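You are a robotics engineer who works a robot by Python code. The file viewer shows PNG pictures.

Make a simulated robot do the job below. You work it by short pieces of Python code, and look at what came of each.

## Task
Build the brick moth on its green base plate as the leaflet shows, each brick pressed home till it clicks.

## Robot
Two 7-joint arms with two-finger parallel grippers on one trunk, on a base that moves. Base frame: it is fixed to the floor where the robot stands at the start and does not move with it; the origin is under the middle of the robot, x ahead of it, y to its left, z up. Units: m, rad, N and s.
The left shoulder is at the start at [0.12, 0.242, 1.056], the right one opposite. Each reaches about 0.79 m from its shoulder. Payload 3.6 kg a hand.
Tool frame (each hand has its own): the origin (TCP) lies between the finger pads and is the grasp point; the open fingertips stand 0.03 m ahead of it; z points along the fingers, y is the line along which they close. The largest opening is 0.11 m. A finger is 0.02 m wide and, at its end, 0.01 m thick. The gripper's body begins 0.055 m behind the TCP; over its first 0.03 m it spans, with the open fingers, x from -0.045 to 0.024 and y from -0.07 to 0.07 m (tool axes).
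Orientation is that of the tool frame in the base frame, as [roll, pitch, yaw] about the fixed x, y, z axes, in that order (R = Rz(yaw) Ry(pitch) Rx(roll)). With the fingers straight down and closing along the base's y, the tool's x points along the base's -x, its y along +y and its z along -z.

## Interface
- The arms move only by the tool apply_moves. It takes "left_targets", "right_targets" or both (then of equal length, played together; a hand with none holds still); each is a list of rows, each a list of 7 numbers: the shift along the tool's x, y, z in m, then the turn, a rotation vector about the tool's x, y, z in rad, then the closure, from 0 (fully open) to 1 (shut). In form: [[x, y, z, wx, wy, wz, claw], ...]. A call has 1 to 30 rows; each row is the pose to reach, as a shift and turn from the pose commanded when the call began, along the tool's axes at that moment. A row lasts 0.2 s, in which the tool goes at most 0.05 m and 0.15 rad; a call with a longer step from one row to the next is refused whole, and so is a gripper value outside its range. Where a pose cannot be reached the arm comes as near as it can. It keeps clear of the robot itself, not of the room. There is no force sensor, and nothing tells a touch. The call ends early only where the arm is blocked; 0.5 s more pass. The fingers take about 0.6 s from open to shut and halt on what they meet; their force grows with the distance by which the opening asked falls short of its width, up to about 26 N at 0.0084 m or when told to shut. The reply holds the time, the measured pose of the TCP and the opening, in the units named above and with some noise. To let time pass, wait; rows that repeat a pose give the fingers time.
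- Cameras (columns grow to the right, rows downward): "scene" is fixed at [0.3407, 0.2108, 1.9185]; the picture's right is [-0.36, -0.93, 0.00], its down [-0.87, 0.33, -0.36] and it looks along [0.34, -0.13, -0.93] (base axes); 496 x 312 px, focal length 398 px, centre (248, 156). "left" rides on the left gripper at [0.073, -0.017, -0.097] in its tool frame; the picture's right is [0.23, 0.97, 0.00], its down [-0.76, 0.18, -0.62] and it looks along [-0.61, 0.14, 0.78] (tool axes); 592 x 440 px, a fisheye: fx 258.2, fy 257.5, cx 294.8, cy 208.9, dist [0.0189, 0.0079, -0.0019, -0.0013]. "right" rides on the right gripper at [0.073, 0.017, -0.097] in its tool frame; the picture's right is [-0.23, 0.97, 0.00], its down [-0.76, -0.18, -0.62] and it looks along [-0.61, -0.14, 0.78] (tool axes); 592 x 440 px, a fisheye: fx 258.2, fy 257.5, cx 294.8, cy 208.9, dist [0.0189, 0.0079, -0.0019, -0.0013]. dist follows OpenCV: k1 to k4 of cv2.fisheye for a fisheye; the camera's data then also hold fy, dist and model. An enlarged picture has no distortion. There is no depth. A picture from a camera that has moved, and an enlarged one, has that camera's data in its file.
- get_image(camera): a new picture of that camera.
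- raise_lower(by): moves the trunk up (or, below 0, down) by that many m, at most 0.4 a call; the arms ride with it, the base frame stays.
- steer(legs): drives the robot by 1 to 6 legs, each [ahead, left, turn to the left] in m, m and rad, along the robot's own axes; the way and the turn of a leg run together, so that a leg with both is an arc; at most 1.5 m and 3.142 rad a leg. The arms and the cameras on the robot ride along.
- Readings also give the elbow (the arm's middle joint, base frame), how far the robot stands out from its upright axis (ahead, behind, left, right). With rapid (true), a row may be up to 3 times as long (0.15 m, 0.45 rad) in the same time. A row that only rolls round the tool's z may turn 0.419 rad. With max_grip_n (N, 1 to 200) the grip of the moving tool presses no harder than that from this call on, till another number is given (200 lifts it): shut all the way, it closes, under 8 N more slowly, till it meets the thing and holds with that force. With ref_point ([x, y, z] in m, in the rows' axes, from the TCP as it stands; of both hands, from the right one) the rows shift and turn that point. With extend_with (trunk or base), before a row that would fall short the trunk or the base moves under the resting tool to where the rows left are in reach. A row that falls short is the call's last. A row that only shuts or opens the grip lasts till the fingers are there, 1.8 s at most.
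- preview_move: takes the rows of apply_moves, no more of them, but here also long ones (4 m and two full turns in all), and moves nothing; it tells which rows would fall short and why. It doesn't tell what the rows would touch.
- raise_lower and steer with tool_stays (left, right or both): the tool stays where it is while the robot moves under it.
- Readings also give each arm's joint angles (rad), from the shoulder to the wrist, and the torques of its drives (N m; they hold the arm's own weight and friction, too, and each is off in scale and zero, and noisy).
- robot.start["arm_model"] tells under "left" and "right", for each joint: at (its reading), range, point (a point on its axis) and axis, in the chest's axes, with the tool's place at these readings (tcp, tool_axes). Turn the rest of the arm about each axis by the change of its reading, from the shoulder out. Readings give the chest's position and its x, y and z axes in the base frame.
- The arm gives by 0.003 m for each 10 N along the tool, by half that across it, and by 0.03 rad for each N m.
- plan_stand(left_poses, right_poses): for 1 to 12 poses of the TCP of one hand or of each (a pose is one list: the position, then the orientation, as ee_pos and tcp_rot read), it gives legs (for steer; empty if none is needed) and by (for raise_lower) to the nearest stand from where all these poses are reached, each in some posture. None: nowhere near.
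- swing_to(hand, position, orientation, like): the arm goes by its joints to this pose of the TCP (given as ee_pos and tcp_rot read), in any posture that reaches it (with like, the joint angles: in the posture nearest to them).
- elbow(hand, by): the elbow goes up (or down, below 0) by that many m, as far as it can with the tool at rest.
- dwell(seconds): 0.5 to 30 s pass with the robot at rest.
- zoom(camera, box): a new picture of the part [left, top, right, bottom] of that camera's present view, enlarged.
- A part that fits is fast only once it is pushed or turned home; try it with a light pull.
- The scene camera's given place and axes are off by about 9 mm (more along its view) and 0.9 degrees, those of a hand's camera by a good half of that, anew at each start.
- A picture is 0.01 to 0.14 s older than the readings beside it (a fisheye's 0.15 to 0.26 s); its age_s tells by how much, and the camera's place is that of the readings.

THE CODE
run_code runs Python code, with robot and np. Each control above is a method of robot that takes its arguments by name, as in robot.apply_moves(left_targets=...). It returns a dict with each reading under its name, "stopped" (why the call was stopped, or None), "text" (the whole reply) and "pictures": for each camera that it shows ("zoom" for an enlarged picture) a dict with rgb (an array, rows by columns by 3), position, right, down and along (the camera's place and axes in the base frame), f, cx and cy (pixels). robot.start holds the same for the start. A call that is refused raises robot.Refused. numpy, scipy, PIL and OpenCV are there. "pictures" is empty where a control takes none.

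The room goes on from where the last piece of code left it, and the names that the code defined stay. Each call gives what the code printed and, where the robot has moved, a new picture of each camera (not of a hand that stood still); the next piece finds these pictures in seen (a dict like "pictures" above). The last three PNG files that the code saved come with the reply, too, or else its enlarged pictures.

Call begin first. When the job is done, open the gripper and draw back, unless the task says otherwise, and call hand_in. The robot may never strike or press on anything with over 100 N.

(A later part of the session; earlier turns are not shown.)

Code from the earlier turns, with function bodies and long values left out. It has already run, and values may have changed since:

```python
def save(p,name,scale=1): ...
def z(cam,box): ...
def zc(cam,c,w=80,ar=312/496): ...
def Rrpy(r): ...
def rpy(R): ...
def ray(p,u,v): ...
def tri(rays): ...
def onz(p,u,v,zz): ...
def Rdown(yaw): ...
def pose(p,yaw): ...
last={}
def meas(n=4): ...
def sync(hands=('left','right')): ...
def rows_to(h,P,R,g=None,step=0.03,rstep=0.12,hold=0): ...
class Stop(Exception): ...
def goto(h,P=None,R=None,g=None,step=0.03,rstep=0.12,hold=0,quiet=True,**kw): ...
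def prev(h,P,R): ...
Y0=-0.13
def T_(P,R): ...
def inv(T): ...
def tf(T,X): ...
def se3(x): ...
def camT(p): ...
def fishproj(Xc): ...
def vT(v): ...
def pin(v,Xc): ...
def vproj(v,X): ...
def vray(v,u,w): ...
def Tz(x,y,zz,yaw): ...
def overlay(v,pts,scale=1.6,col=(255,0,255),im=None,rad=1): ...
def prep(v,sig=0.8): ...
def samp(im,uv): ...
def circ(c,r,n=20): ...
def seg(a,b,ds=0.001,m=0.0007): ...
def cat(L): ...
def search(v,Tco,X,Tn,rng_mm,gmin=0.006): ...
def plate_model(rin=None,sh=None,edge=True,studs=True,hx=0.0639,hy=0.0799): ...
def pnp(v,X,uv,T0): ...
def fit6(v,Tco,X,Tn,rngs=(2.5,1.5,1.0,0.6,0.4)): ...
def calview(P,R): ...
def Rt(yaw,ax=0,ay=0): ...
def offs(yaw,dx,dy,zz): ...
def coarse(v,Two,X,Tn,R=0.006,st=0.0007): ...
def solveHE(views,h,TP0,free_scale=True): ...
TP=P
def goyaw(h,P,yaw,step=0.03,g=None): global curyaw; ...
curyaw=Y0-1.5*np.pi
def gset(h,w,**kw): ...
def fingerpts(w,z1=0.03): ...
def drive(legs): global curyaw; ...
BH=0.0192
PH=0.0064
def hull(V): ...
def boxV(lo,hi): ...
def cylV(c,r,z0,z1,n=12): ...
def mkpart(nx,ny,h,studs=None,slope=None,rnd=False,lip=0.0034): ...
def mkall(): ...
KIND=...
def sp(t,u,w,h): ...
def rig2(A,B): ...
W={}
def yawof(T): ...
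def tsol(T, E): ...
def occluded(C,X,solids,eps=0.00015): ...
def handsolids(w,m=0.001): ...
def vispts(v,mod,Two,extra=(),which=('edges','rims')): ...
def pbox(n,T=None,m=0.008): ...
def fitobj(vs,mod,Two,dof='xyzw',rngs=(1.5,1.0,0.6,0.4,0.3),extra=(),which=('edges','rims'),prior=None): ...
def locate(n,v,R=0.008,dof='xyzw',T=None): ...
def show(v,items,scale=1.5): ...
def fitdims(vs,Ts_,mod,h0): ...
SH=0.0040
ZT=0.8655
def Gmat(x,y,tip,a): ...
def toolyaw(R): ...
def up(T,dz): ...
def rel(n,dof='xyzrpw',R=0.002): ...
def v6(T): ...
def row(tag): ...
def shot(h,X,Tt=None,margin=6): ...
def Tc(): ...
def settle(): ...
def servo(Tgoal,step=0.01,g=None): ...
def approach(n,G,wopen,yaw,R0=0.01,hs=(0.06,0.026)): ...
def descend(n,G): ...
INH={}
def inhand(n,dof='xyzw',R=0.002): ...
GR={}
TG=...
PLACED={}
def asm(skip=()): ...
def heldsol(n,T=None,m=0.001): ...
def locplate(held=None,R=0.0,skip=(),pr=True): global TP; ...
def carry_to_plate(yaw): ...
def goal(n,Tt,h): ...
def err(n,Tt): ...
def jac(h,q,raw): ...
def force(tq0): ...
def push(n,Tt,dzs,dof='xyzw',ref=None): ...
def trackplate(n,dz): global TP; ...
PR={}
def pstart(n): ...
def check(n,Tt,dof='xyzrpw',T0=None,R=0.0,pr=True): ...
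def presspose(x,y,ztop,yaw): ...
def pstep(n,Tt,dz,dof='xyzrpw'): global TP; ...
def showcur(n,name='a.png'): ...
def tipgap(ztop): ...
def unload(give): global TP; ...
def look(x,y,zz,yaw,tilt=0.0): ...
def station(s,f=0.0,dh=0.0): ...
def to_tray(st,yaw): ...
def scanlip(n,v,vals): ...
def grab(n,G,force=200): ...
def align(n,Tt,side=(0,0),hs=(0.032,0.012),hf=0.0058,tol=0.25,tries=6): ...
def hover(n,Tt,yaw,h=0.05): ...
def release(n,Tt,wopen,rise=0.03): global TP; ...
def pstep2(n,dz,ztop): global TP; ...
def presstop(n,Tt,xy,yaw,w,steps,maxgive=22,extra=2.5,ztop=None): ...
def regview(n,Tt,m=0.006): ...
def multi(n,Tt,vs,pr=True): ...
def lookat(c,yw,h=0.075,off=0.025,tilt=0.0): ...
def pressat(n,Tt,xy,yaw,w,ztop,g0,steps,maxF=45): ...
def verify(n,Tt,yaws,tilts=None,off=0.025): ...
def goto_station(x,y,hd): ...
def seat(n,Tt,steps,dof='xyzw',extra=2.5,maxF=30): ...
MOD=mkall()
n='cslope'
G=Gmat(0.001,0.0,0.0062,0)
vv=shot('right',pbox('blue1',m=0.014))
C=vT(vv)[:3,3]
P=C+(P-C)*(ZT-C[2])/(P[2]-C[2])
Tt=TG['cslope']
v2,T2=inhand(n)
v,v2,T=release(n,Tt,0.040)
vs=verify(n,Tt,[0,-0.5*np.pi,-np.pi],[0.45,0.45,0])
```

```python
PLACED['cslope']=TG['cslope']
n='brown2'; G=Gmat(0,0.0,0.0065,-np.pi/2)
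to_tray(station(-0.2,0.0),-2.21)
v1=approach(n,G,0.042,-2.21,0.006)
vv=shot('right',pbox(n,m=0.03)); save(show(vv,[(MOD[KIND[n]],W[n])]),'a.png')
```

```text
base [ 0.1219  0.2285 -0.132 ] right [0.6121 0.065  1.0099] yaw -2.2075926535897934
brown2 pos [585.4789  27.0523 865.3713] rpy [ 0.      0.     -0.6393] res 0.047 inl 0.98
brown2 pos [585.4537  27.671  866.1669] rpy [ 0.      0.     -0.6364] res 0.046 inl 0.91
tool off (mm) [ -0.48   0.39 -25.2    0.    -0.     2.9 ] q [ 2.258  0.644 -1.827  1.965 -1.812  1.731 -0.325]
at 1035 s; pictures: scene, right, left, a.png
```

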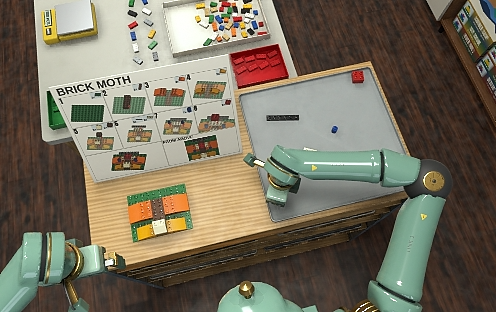

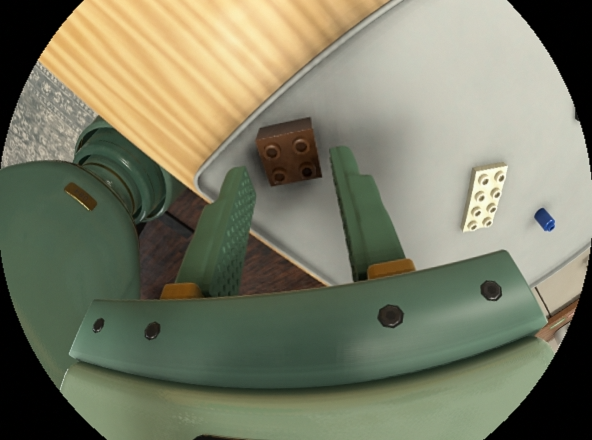

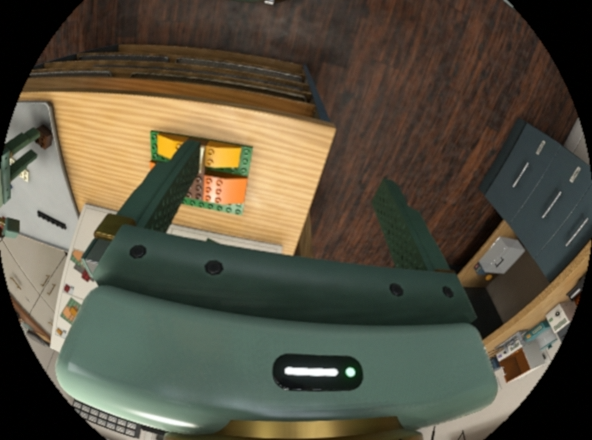

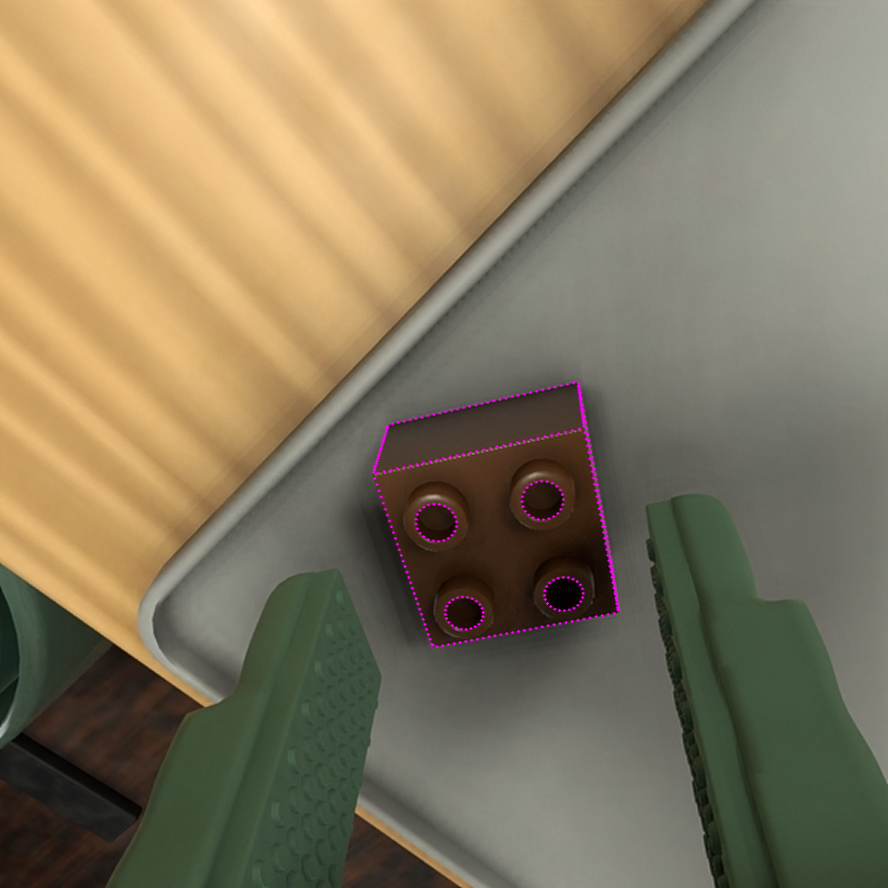

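```python
Tg=W[n]@G; zz=W[n][2,3]+0.0065
rim=[]
for u,w in [(250,505),(480,272)]:
    o,d=vray(vv,u/1.5,w/1.5); rim.append((o+d*(zz-o[2])/d[2])[:2])
t=(rim[1]-rim[0]);t/=np.linalg.norm(t);nr=np.array([t[1],-t[0]])
cl=[(tf(Tg,[x,y,0.03])[:2]-rim[0])@nr*1e3 for x in(-.01,.01) for y in(-.0315,.0315)]; print(np.round(cl,1))
assert min(cl)>1.5
v2=descend(n,G)
v2,T2=grab(n,G)
Tt=TG['brown2']@Tz(0,0,0,np.pi/2)
v,v2,T2=hover(n,Tt,Y0,h=0.06)
e=align(n,Tt,(0.0025,0))
v=locplate(n); v2,T2=inhand(n); print(err(n,Tt).round(2))
save(np.hstack([show(v,[(asm(),TP)]),show(v2,[(MOD[KIND[n]],T2)])]),'a.png')
```

```text
[22.  53.   4.6 35.6]
brown2 pos [584.9783  27.4872 865.301 ] rpy [ 0.      0.     -0.6433] res 0.04 inl 0.84
tool off (mm, mrad) [ 0.43  0.27 -0.87 -0.    0.   -6.89]
in hand, vs nominal [ 0.02 -0.06 -0.89 -0.    0.   -5.17] res 0.033 inl 1.0 w 30.6
in hand, vs nominal [ 0.02 -0.09 -0.91 -0.    0.   -5.37] res 0.031 inl 0.97 w 30.6
6dof [-0.06 -0.06 -1.01 10.88  3.28 -7.94]
base [ 0.1581  0.4243 -0.129 ] right [0.6418 0.2783 1.0103] yaw -0.13759265358979314
plate moved [-0.79 -1.42 -1.59  1.9   7.37 -5.73] res 0.072 inl 0.77
in hand, vs nominal [ 0.09  0.04 -0.6  -0.   -0.   -3.97] res 0.033 inl 0.84 w 30.2
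[ 1.89 -0.19 62.24 -7.37  1.9   7.13] [ 2.285  0.173 -1.838  1.375 -1.686  1.785 -2.58 ]
0.032 err [-0.7  -2.91 32.04  4.08  7.04 -2.2 ]
0.012 err [ 0.7  -1.62 12.21  3.61 -0.76 -2.65]
near [ 0.33 -0.75  8.43 -6.17 -6.51 -0.95]
0.0058 err [-0.09  0.23  5.63 -4.35 -1.82  4.4 ]
plate moved [ 0.02 -0.02  0.01  0.01  0.08 -0.03] res 0.068 inl 0.77
in hand, vs nominal [ 0.28  0.44  0.19 -0.   -0.   -7.09] res 0.075 inl 0.71 w 30.2
[ 0.11  0.66  6.42 -4.42 -1.81  1.3 ]
at 1060 s; pictures: scene, right, left, a.png
```

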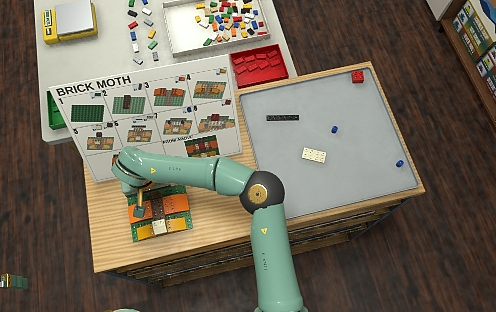

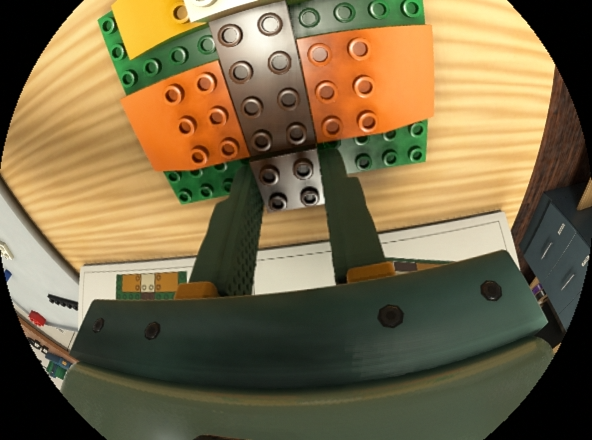

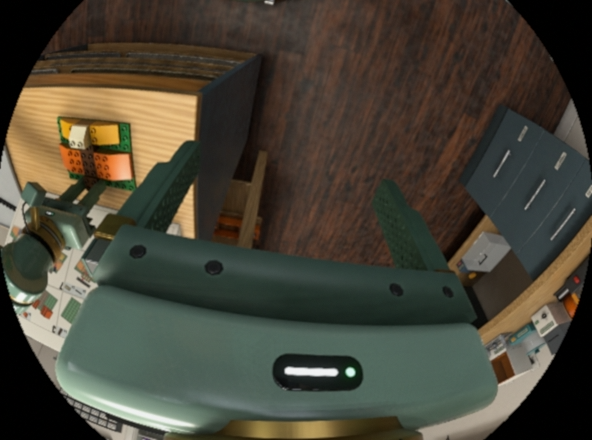

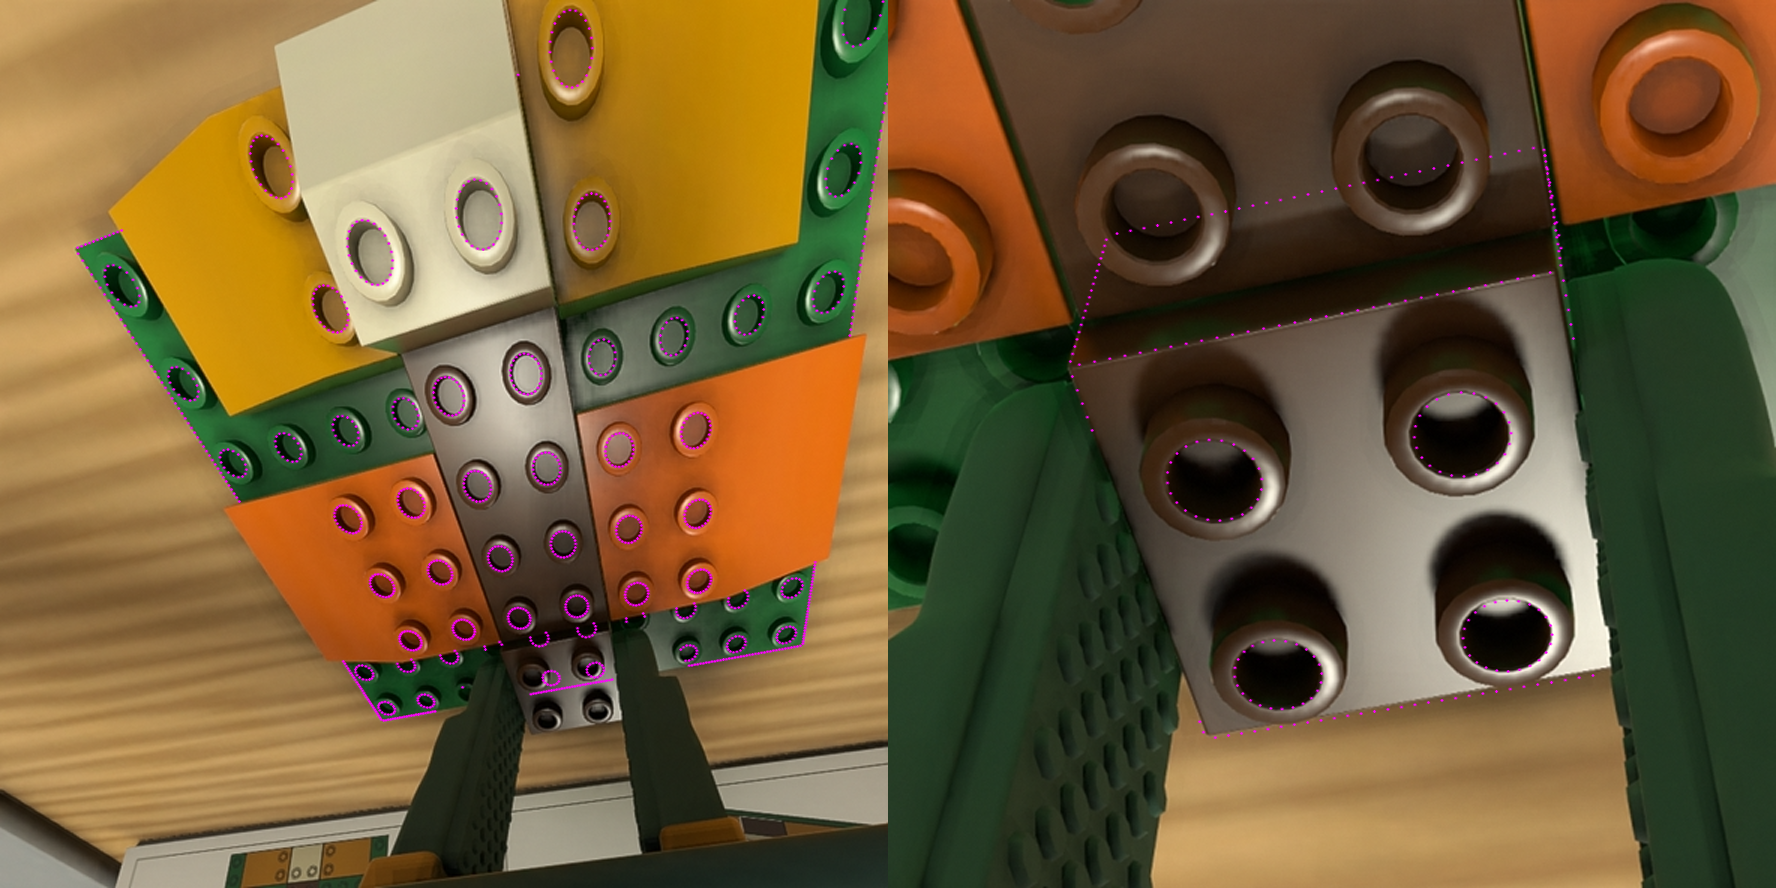

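```python
def wsol(): return [tsol(TP,e) for e in asm()['solids']]
def inhand(n,dof='xyzw',R=0.002):
    T=Tc()@INH[n]; v=shot('right',pbox(n,T,0.005)); mod=MOD[KIND[n]]; ex=wsol()
    if R>0: T=coarse(v,T,*vispts(v,mod,T,ex),R,0.0004)
    T,e,fr=fitobj(v,mod,T,dof,extra=ex); INH[n]=inv(Tc())@T
    print('in hand, vs nominal',v6(GR[n]@INH[n]).round(2),'res',round(e,3),'inl',round(fr,2),'w',round(last['right_w']*1e3,1)); return v,T
def push(n,Tt,dzs,dof='xyzw'):
    for dz in dzs:
        servo(up(Tc(),-dz*1e-3),step=0.002); meas(3); v=trackplate(n,dz)
        T=Tc()@INH[n]; v2=shot('right',pbox(n,T,0.005)); mod=MOD[KIND[n]]
        T,e,fr=fitobj(v2,mod,T,dof,extra=wsol()); INH[n]=inv(Tc())@T
        give=(TP[2,3]-PR['z0'])*-1e3
        print('err',err(n,Tt).round(2),'slip',v6(inv(PR['inh'])@INH[n])[:3].round(2),'give',round(give,2),'F',force(PR['tq']).round(1),'inl',round(fr,2),round(PR['fr'],2))
    return v,v2,T
INH[n]=inv(GR[n])@se3(np.array([0.05,-0.03,-0.75,0,0,-5])*1e-3)
v2,T2=inhand(n,R=0); e=err(n,Tt); print(e.round(2))
assert np.hypot(e[0],e[1])<0.5
seat(n,Tt,[2,2,2,1.5,1.5,1.5,1.5,1.5],extra=5)
assert err(n,Tt)[2]<0.9
v,v2,T=release(n,Tt,0.040,rise=0.04)
vs=verify(n,Tt,[0,-0.5*np.pi,-1.5*np.pi],[0,0.45,0.45])
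save(np.hstack([vs[1]['rgb'][::-1,::-1],vs[2]['rgb'][::-1,::-1]]),'a.png',1.5)
```

```text
in hand, vs nominal [ 0.34  0.53  0.41 -0.    0.   -7.73] res 0.06 inl 0.81 w 30.2
[ 0.18  0.75  6.65 -4.42 -1.81  0.67]
Traceback (most recent call last):
  File "code57", line 17, in <module>
    assert np.hypot(e[0],e[1])<0.5
           ^^^^^^^^^^^^^^^^^^^^^^^
AssertionError
at 1060 s; pictures: 1937_zoom.png
```

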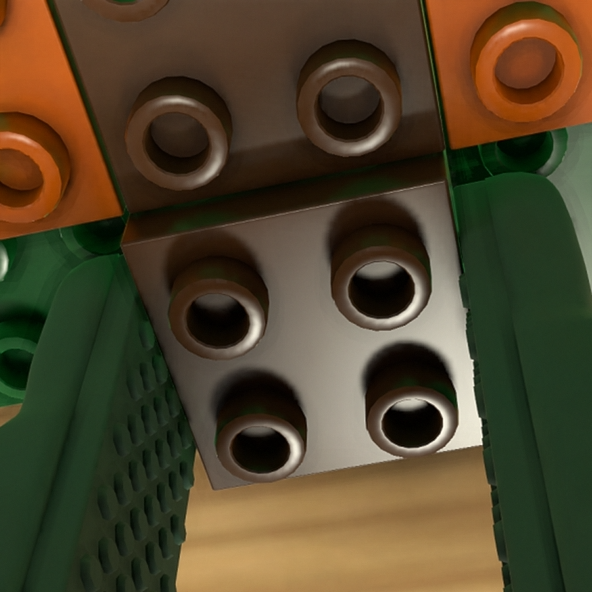

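```python
INH[n]=inv(GR[n])@se3(np.array([0.05,-0.03,-0.85,0,0,-5])*1e-3)
v2,T2=inhand(n,'xyw',R=0); e=err(n,Tt); print(e.round(2))
assert np.hypot(e[0],e[1])<0.5
seat(n,Tt,[2,2,2,1.5,1.5,1.5,1.5,1.5],dof='xyw',extra=5)
assert err(n,Tt)[2]<0.9
v,v2,T=release(n,Tt,0.040,rise=0.04)
vs=verify(n,Tt,[0,-0.5*np.pi,-1.5*np.pi],[0,0.45,0.45])
save(np.hstack([vs[1]['rgb'][::-1,::-1],vs[2]['rgb'][::-1,::-1]]),'a.png',1.5)
```

```text
in hand, vs nominal [ 0.02 -0.1  -0.85  0.   -0.   -2.18] res 0.074 inl 0.75 w 30.2
[-0.14  0.11  5.38 -4.43 -1.8   6.22]
err [-0.04 -0.17  3.3  -4.68 -2.67 -1.37] slip [ 0.08 -0.02  0.  ] give -0.1 F [0.5 0.6 1.9] inl 0.71 0.77
err [-0.03 -0.19  3.19 -3.64 -1.32 -1.84] slip [0.05 0.02 0.  ] give 1.84 F [-1.  -0.2  3.6] inl 0.75 0.76
err [-0.06 -0.2   2.83 -4.45 -1.65 -2.05] slip [ 0.06 -0.01  0.  ] give 3.44 F [-1.1 -0.7  7.8] inl 0.77 0.76
err [-0.07 -0.14  2.51 -8.28 -1.4  -2.56] slip [ 0.05  0.01 -0.  ] give 4.44 F [ 0.6 -1.7 10.4] inl 0.74 0.75
err [-0.05 -0.19  1.2  -5.5  -1.81 -2.82] slip [ 0.06 -0.   -0.  ] give 4.76 F [-1.3 -1.1 10. ] inl 0.78 0.75
err [-0.05 -0.17 -0.13 -4.86 -1.21 -2.36] slip [ 0.05  0.   -0.  ] give 4.96 F [-1.5 -1.5 11.8] inl 0.78 0.76
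err [-0.01 -0.25 -0.16 -6.97 -0.66 -2.12] slip [ 0.05 -0.03 -0.  ] give 9.83 F [-1.1 -2.2 23.3] inl 0.75 0.76
plate moved [-0.27 -0.06  1.23  0.02 -0.85 -0.07] res 0.07 inl 0.78
brown2 vs target [-0.02  1.13  1.27 24.22  8.55 -7.3 ] res 0.049 inl 0.85
brown2 multi [-0.35  0.31  0.1   9.62 11.14 -4.95] corner gaps (--,-+,++,+-) [ 0.12  0.42  0.07 -0.23] res 0.082 inl 0.7
at 1104 s; pictures: scene, right, b.png, a.png
```

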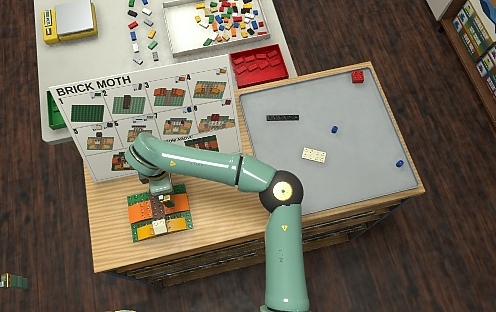

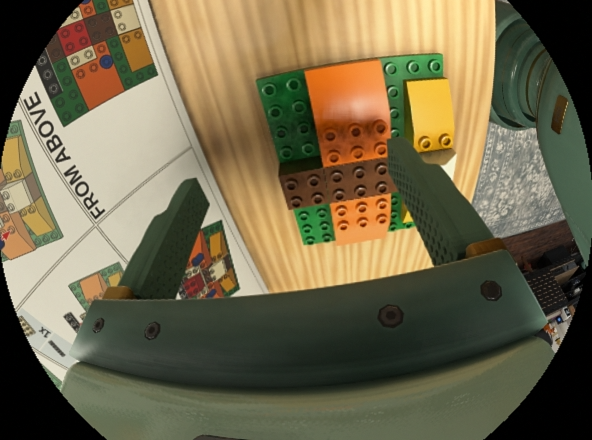

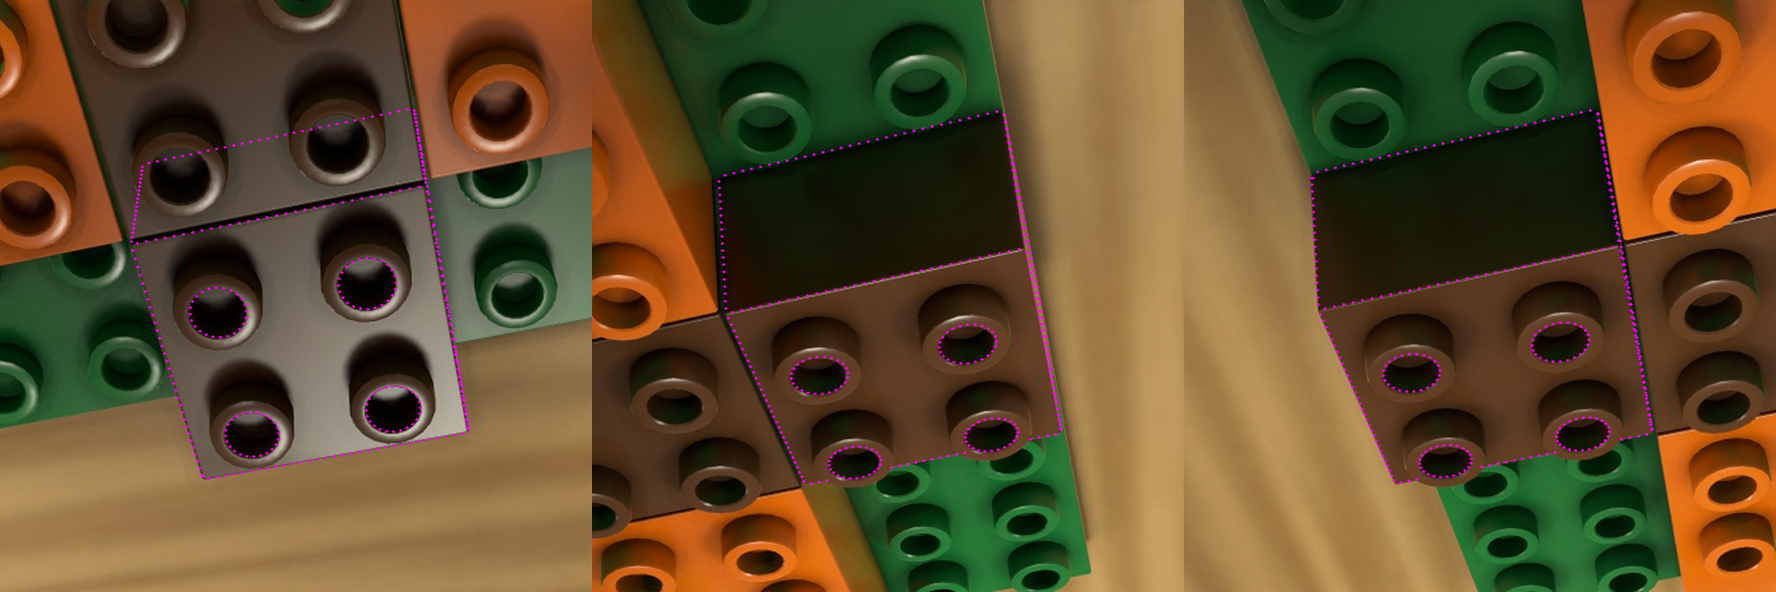

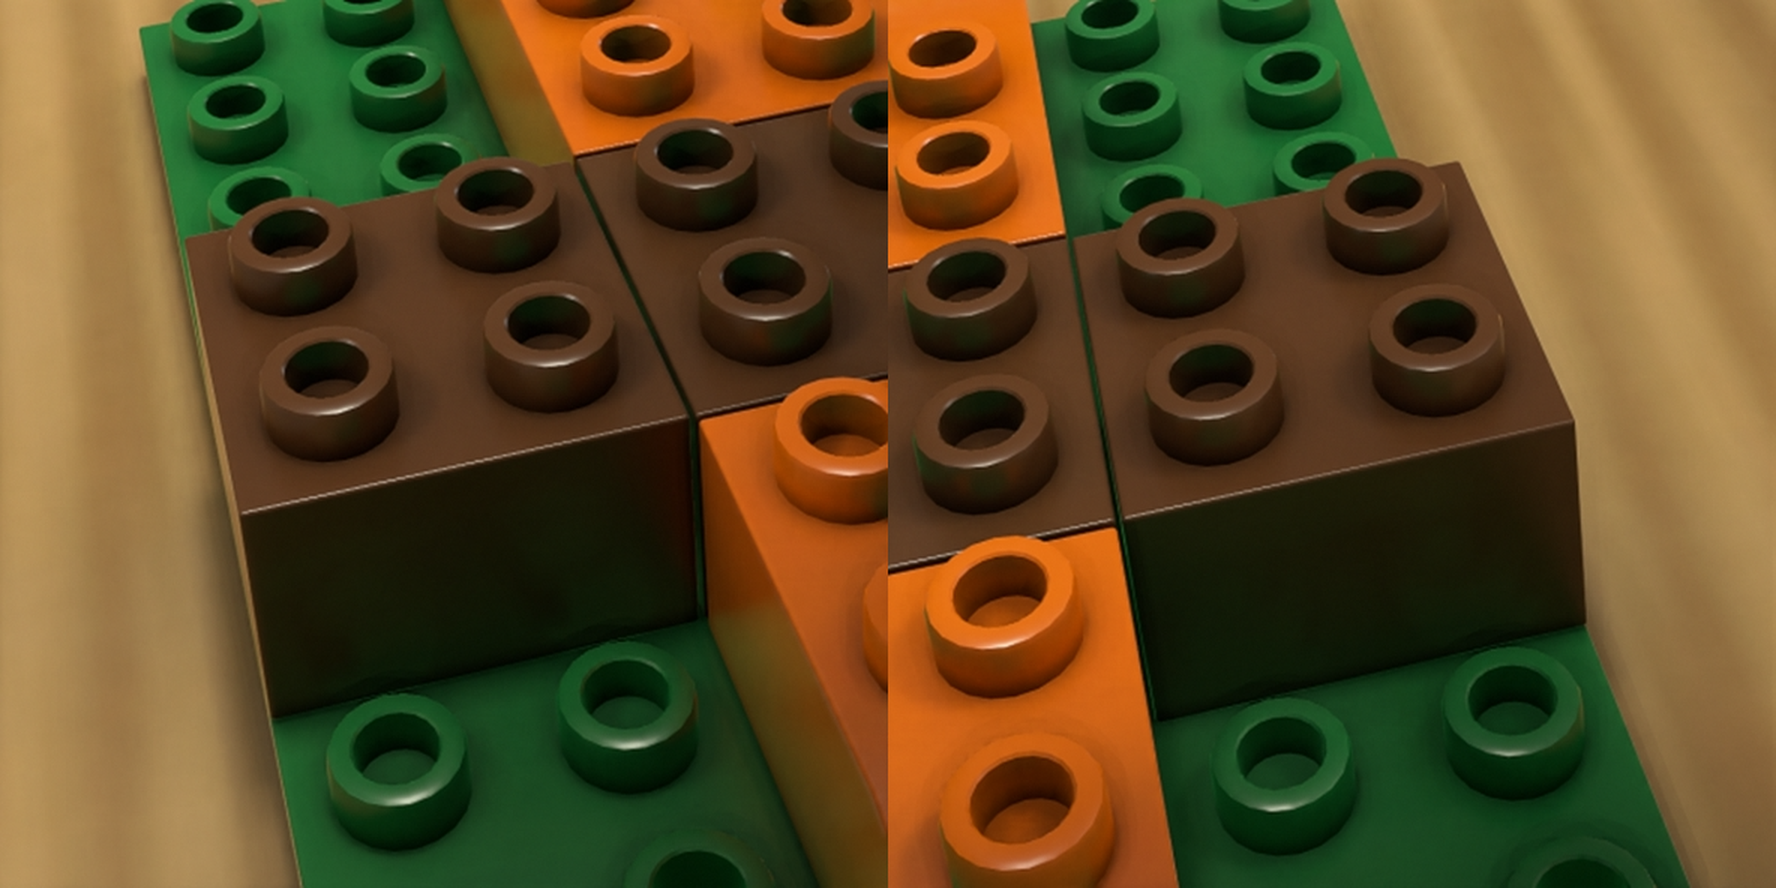

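```python
PLACED['brown2']=TG['brown2']
n='black'; G=Gmat(0,0.0,0.0003,0); W[n][2,3]=ZT
to_tray(station(-0.28,0.08),-0.35)
v1=approach(n,G,0.11,-0.35,0.006,hs=(0.06,0.018))
v2=descend(n,G)
save(np.hstack([show(v1,[(MOD[KIND[n]],W[n])]),show(v2,[(MOD[KIND[n]],W[n])])]),'a.png')
```

```text
base [ 0.1974  0.1374 -0.136 ] right [ 0.6834 -0.0254  1.0095] yaw -0.3505926535897932
black pos [800.5577 -81.3915 864.4133] rpy [ 0.     0.    -0.346] res 0.042 inl 0.89
black pos [800.7358 -82.051  864.1612] rpy [ 0.      0.     -0.3423] res 0.064 inl 0.86
tool off (mm) [  0.39   0.56 -18.25  -0.    -0.     3.76] q [ 2.164  0.375 -1.927  1.276 -1.752  1.719 -2.621]
black pos [801.3248 -81.7546 863.6803] rpy [ 0.      0.     -0.3465] res 0.068 inl 0.87
tool off (mm, mrad) [ 0.45 -0.48 -0.48  0.    0.   -4.24]
at 1127 s; pictures: scene, right, left, a.png
```

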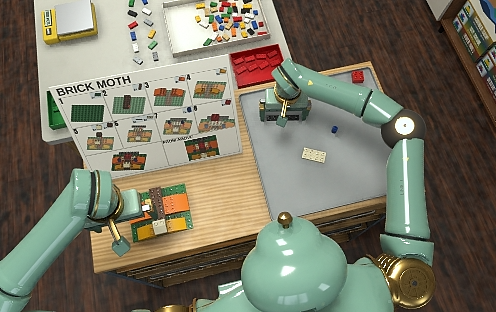

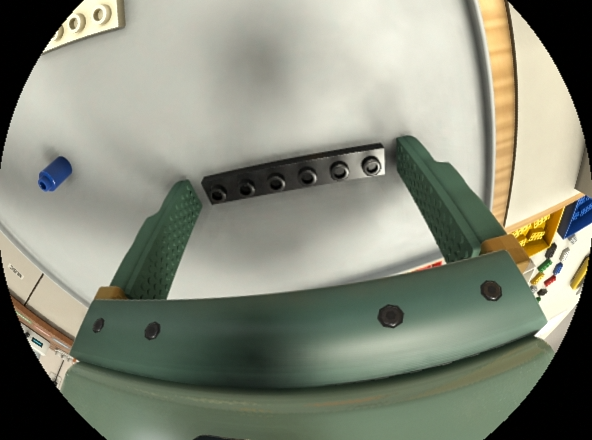

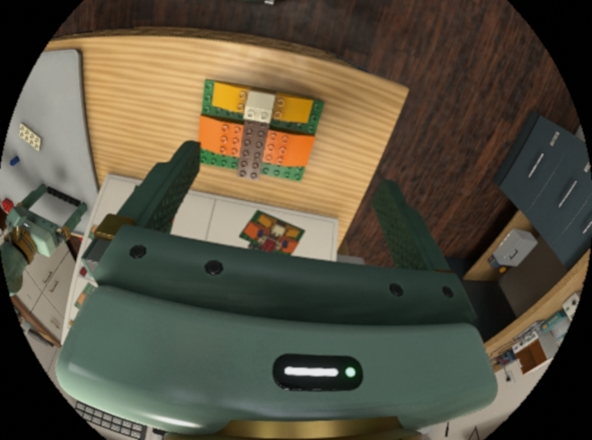

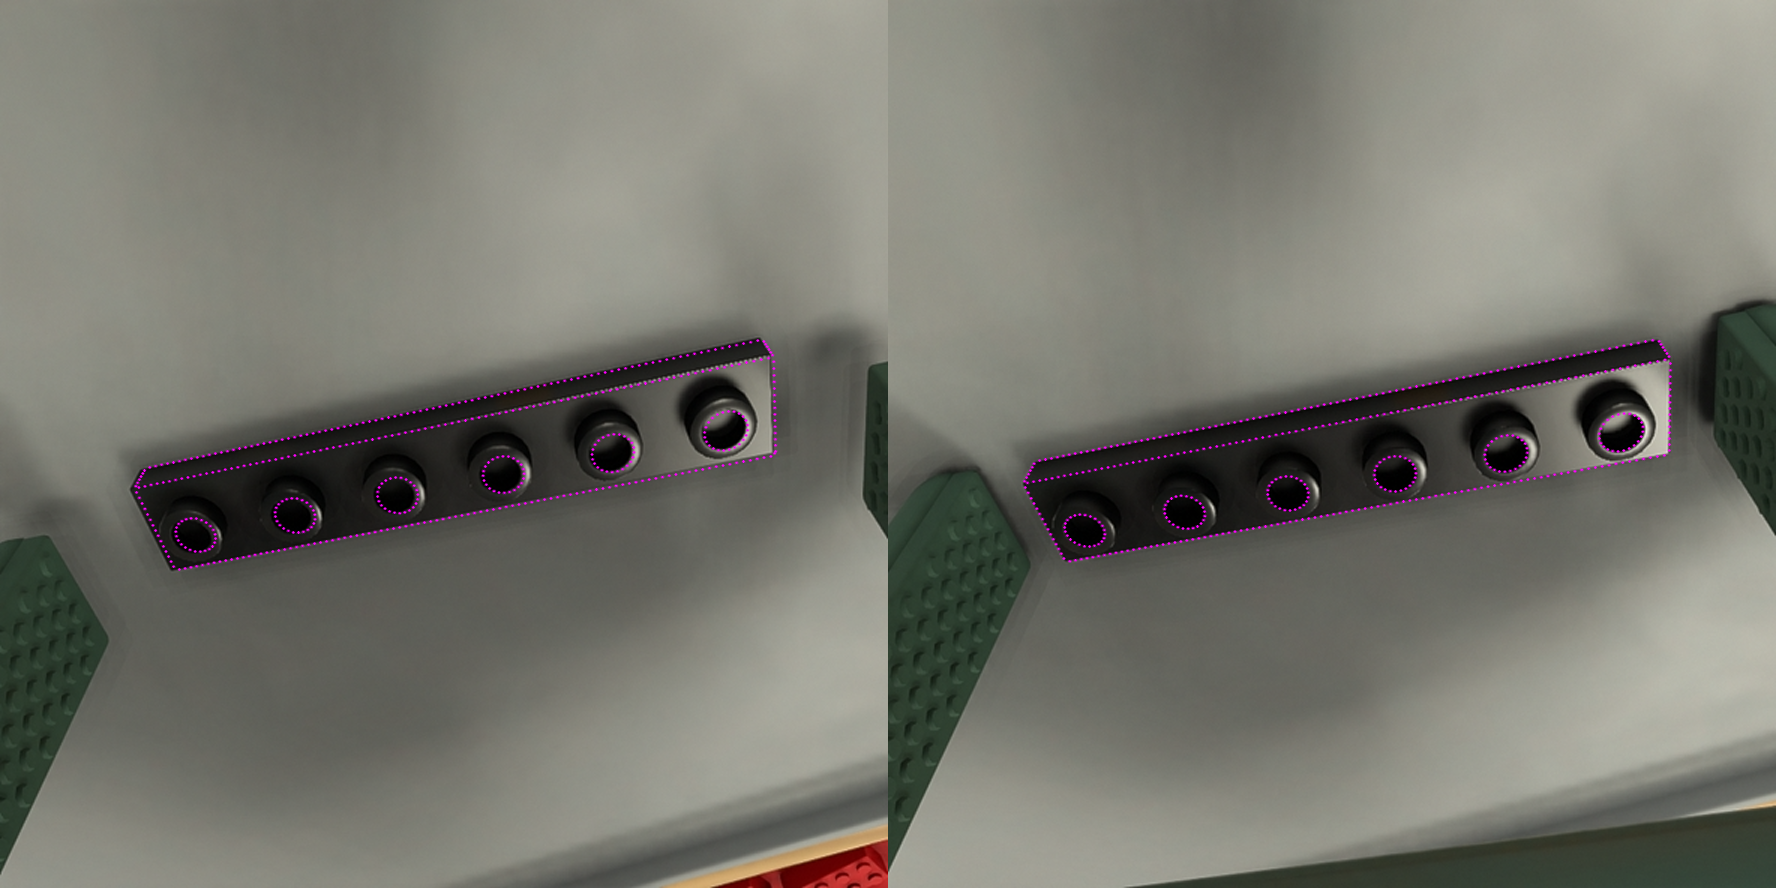

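```python
v2,T2=grab(n,G)
save(show(v2,[(MOD[KIND[n]],T2)]),'a.png')
```

```text
in hand, vs nominal [ 0.81  0.12 -0.58  0.    0.   -3.67] res 0.06 inl 0.88 w 95.1
in hand, vs nominal [ 0.78  0.12 -0.49  0.    0.   -4.47] res 0.069 inl 0.9 w 95.1
6dof [ 0.82  0.13 -0.47  1.18 -4.98 -3.24]
at 1131 s; pictures: scene, right, a.png
```

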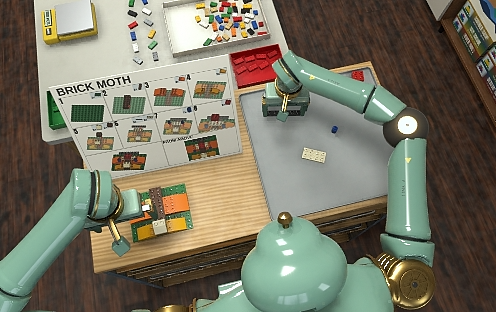

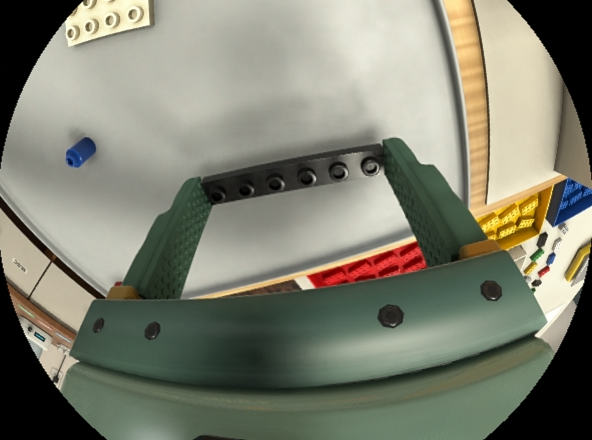

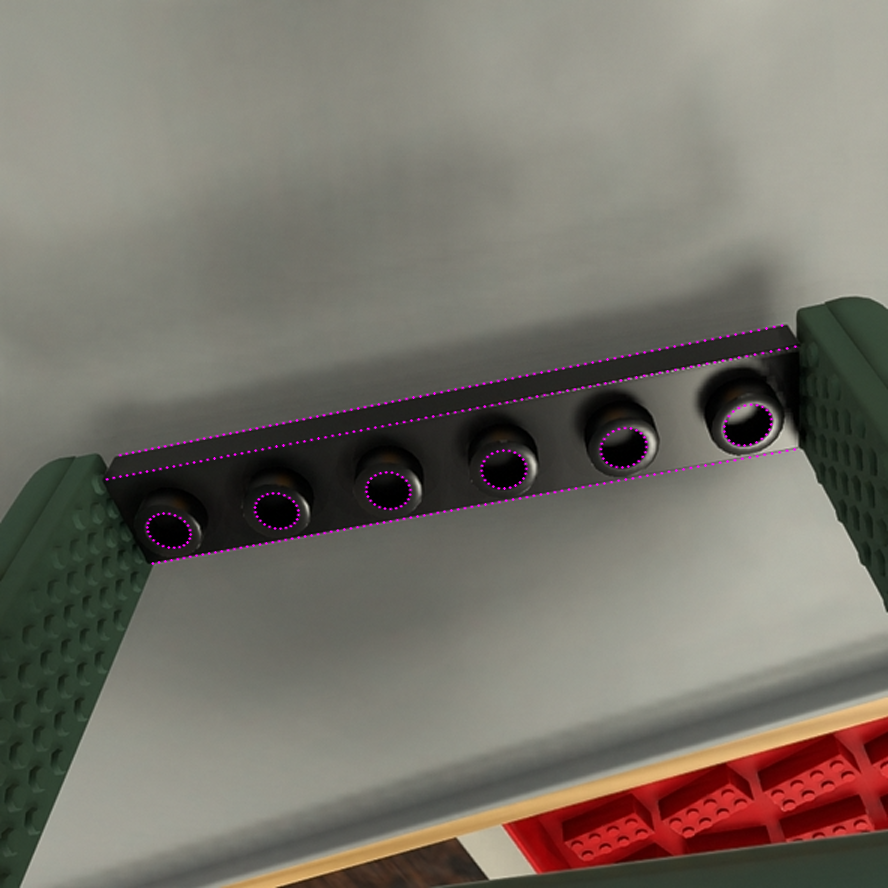

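```python
def hover(n,Tt,yaw,h=0.05,dof=None):
    carry_to_plate(yaw)
    Tg=goal(n,Tt,h); a=toolyaw(Tg[:3,:3]); a+=2*np.pi*np.round((curyaw-a)/(2*np.pi))
    assert abs(a-curyaw)<0.3,(a,curyaw)
    servo(Tg,step=0.02)
    v=locplate(n,0.005); v2,T2=inhand(n,dof or ('xy' if MOD[KIND[n]]['rnd'] else 'xyw')); print(err(n,Tt).round(2),last['right_q'])
    return v,v2,T2
Tt=TG['black']
v,v2,T2=hover(n,Tt,Y0,h=0.045)
e=align(n,Tt,(0,0),hs=(0.02,))
v=locplate(n); v2,T2=inhand(n,'xyw'); print(err(n,Tt).round(2))
save(np.hstack([show(v,[(asm(),TP)]),show(v2,[(MOD[KIND[n]],T2)])]),'a.png')
```

```text
base [ 0.1563  0.4255 -0.123 ] right [0.6411 0.2827 1.0105] yaw -0.13759265358979328
plate moved [ 0.72  2.51 -0.37  2.16  1.   -0.59] res 0.071 inl 0.77
in hand, vs nominal [ 0.78  0.08 -0.49 -0.    0.   -3.26] res 0.065 inl 0.87 w 95.1
[-0.78 -2.38 45.43 -2.16 -1.    1.8 ] [ 2.26   0.187 -1.843  1.354 -1.7    1.787 -2.611]
0.02 err [ 0.39  0.04 20.37  6.28 -0.7   1.24]
near [-0.36 -0.52  8.64 -1.92  2.17  1.21]
0.0058 err [-0.15  0.58  5.75 -2.01  1.97  1.16]
0.0058 err [ 0.31  0.14  5.92 -2.13  2.47 -7.18]
0.0058 err [ 0.09  0.02  5.38  4.41 -7.74  1.42]
plate moved [-0.   -0.    0.03 -0.01 -0.26 -0.14] res 0.067 inl 0.75
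in hand, vs nominal [ 0.73  0.09 -0.49 -0.    0.   -3.7 ] res 0.063 inl 0.88 w 95.1
[ 0.04  0.04  5.33  4.42 -7.47  1.11]
at 1152 s; pictures: scene, right, left, a.png
```

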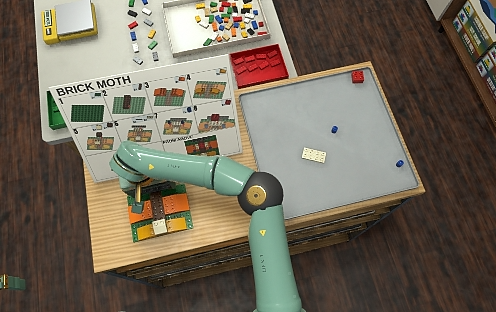

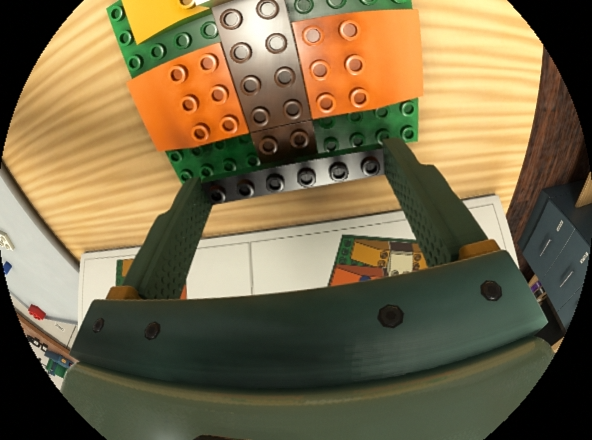

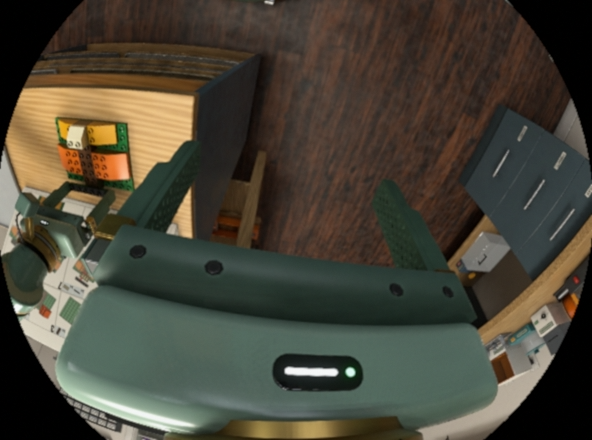

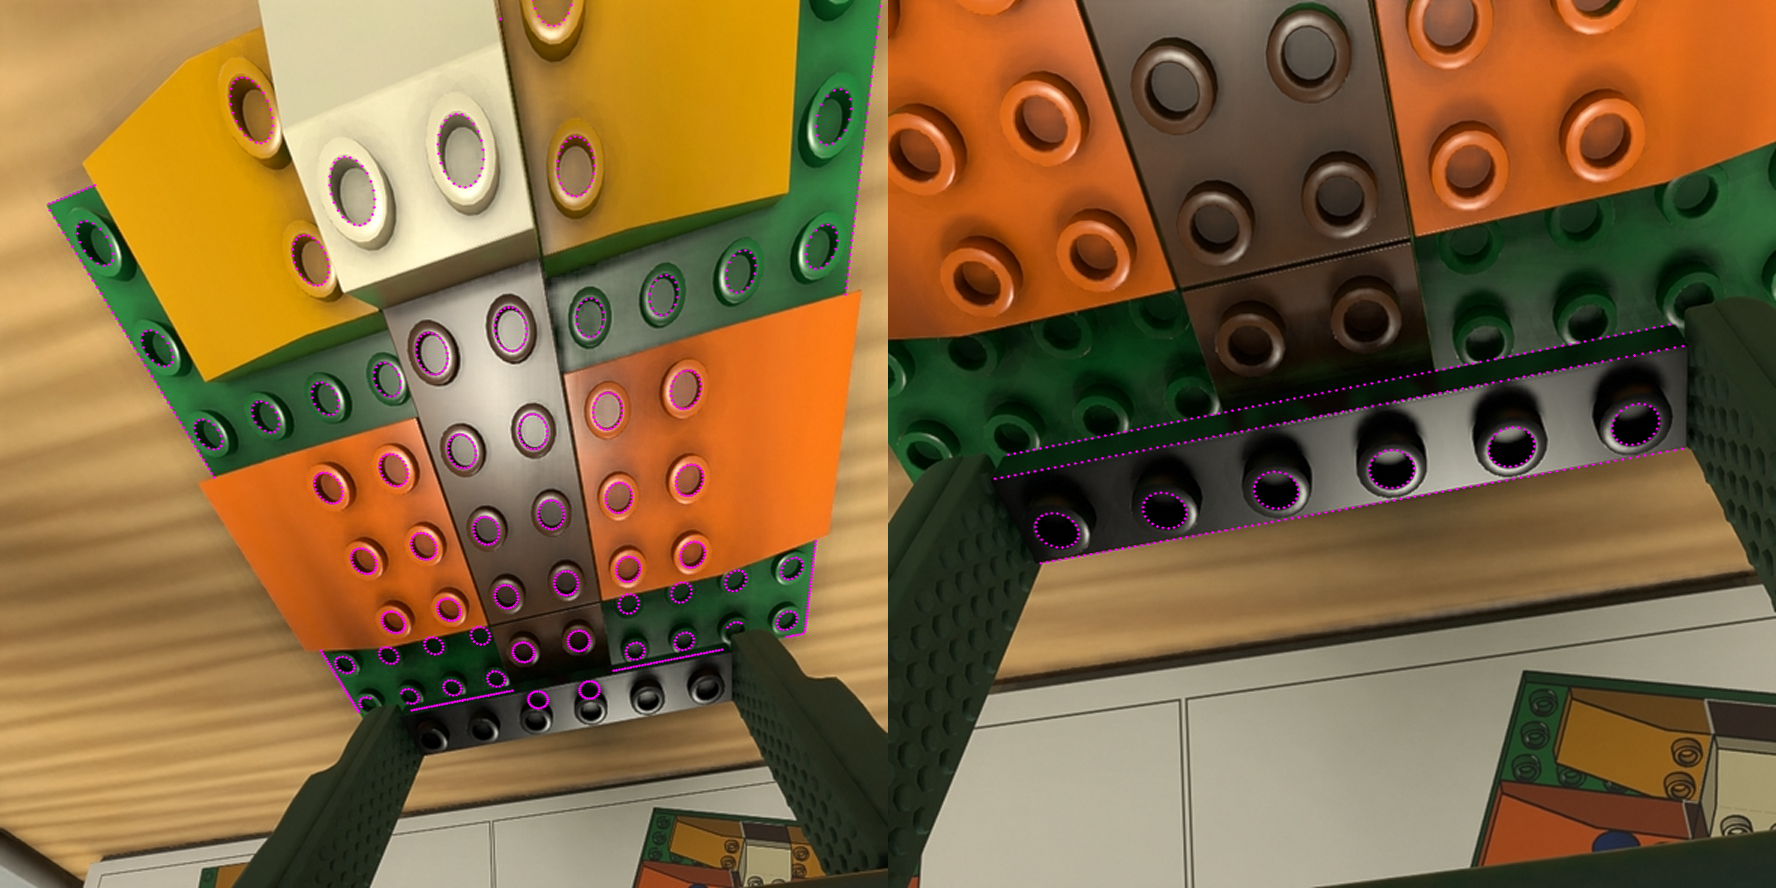

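```python
seat(n,Tt,[1.5,1.5,1.5,1.5,1.5,1,1,1],dof='xyzw',extra=2.5,maxF=15)
assert err(n,Tt)[2]<0.9
v,v2,T=release(n,Tt,0.106,rise=0.03)
pressat(n,Tt,(0.055,0.0),0,0.005,BH+PH+SH,0.0002,[4,4,3])
vs=verify(n,Tt,[0,-0.5*np.pi,-1.5*np.pi],[0,0.45,0.45])
save(np.hstack([vs[1]['rgb'][::-1,::-1],vs[2]['rgb'][::-1,::-1]]),'a.png',1.5)
```

```text
err [-0.43 -0.51  3.9   4.39 -8.22  1.43] slip [ 0.02  0.   -0.04] give 0.08 F [ 0.4 -0.1  0.7] inl 0.88 0.75
err [ 0.04  0.02  3.2   4.25 -7.87  3.86] slip [ 0.   -0.01 -0.03] give 0.88 F [-0.3 -0.3  2.8] inl 0.87 0.75
err [ 0.06  0.01  2.66  4.32 -7.24  3.94] slip [ 0.04 -0.02 -0.05] give 1.9 F [-1.2 -0.7  5.4] inl 0.88 0.75
err [  0.05   0.03   1.03   3.74 -10.48   3.78] slip [ 0.03 -0.03 -0.06] give 1.59 F [ 0.8 -1.4  4.9] inl 0.83 0.75
err [ 0.1   0.04 -0.05  4.33 -7.99  3.43] slip [ 0.03 -0.02 -0.06] give 2.15 F [-1.1 -1.   5.9] inl 0.82 0.76
err [ 0.05  0.   -0.04  4.29 -9.19  3.17] slip [ 0.03 -0.03 -0.05] give 4.59 F [ 1.2 -2.  10.5] inl 0.85 0.76
plate moved [-0.54  0.34  1.43  0.19 -0.26  0.1 ] res 0.066 inl 0.77
black vs target [-0.01  0.07  0.14  1.52 -5.42  1.91] res 0.045 inl 0.94
start [ 0.6  0.2 -2.1  1.5 -2.2 -1.6]
tipgap 0.17 give 1.9 side [ 0.2 -0.4] F [-1. -1.  4.] inl 0.78
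tipgap 0.08 give 5.6 side [ 0.2 -0.5] F [-1. -1. 13.] inl 0.77
tipgap 0.03 give 8.4 side [ 0.1 -0.5] F [-1. -2. 19.] inl 0.77
black multi [  0.02   0.04   0.08   1.12 -10.1    1.54] corner gaps (--,-+,++,+-) [-0.05  0.06  0.21  0.11] res 0.053 inl 0.83
at 1211 s; pictures: scene, right, b.png, a.png
```

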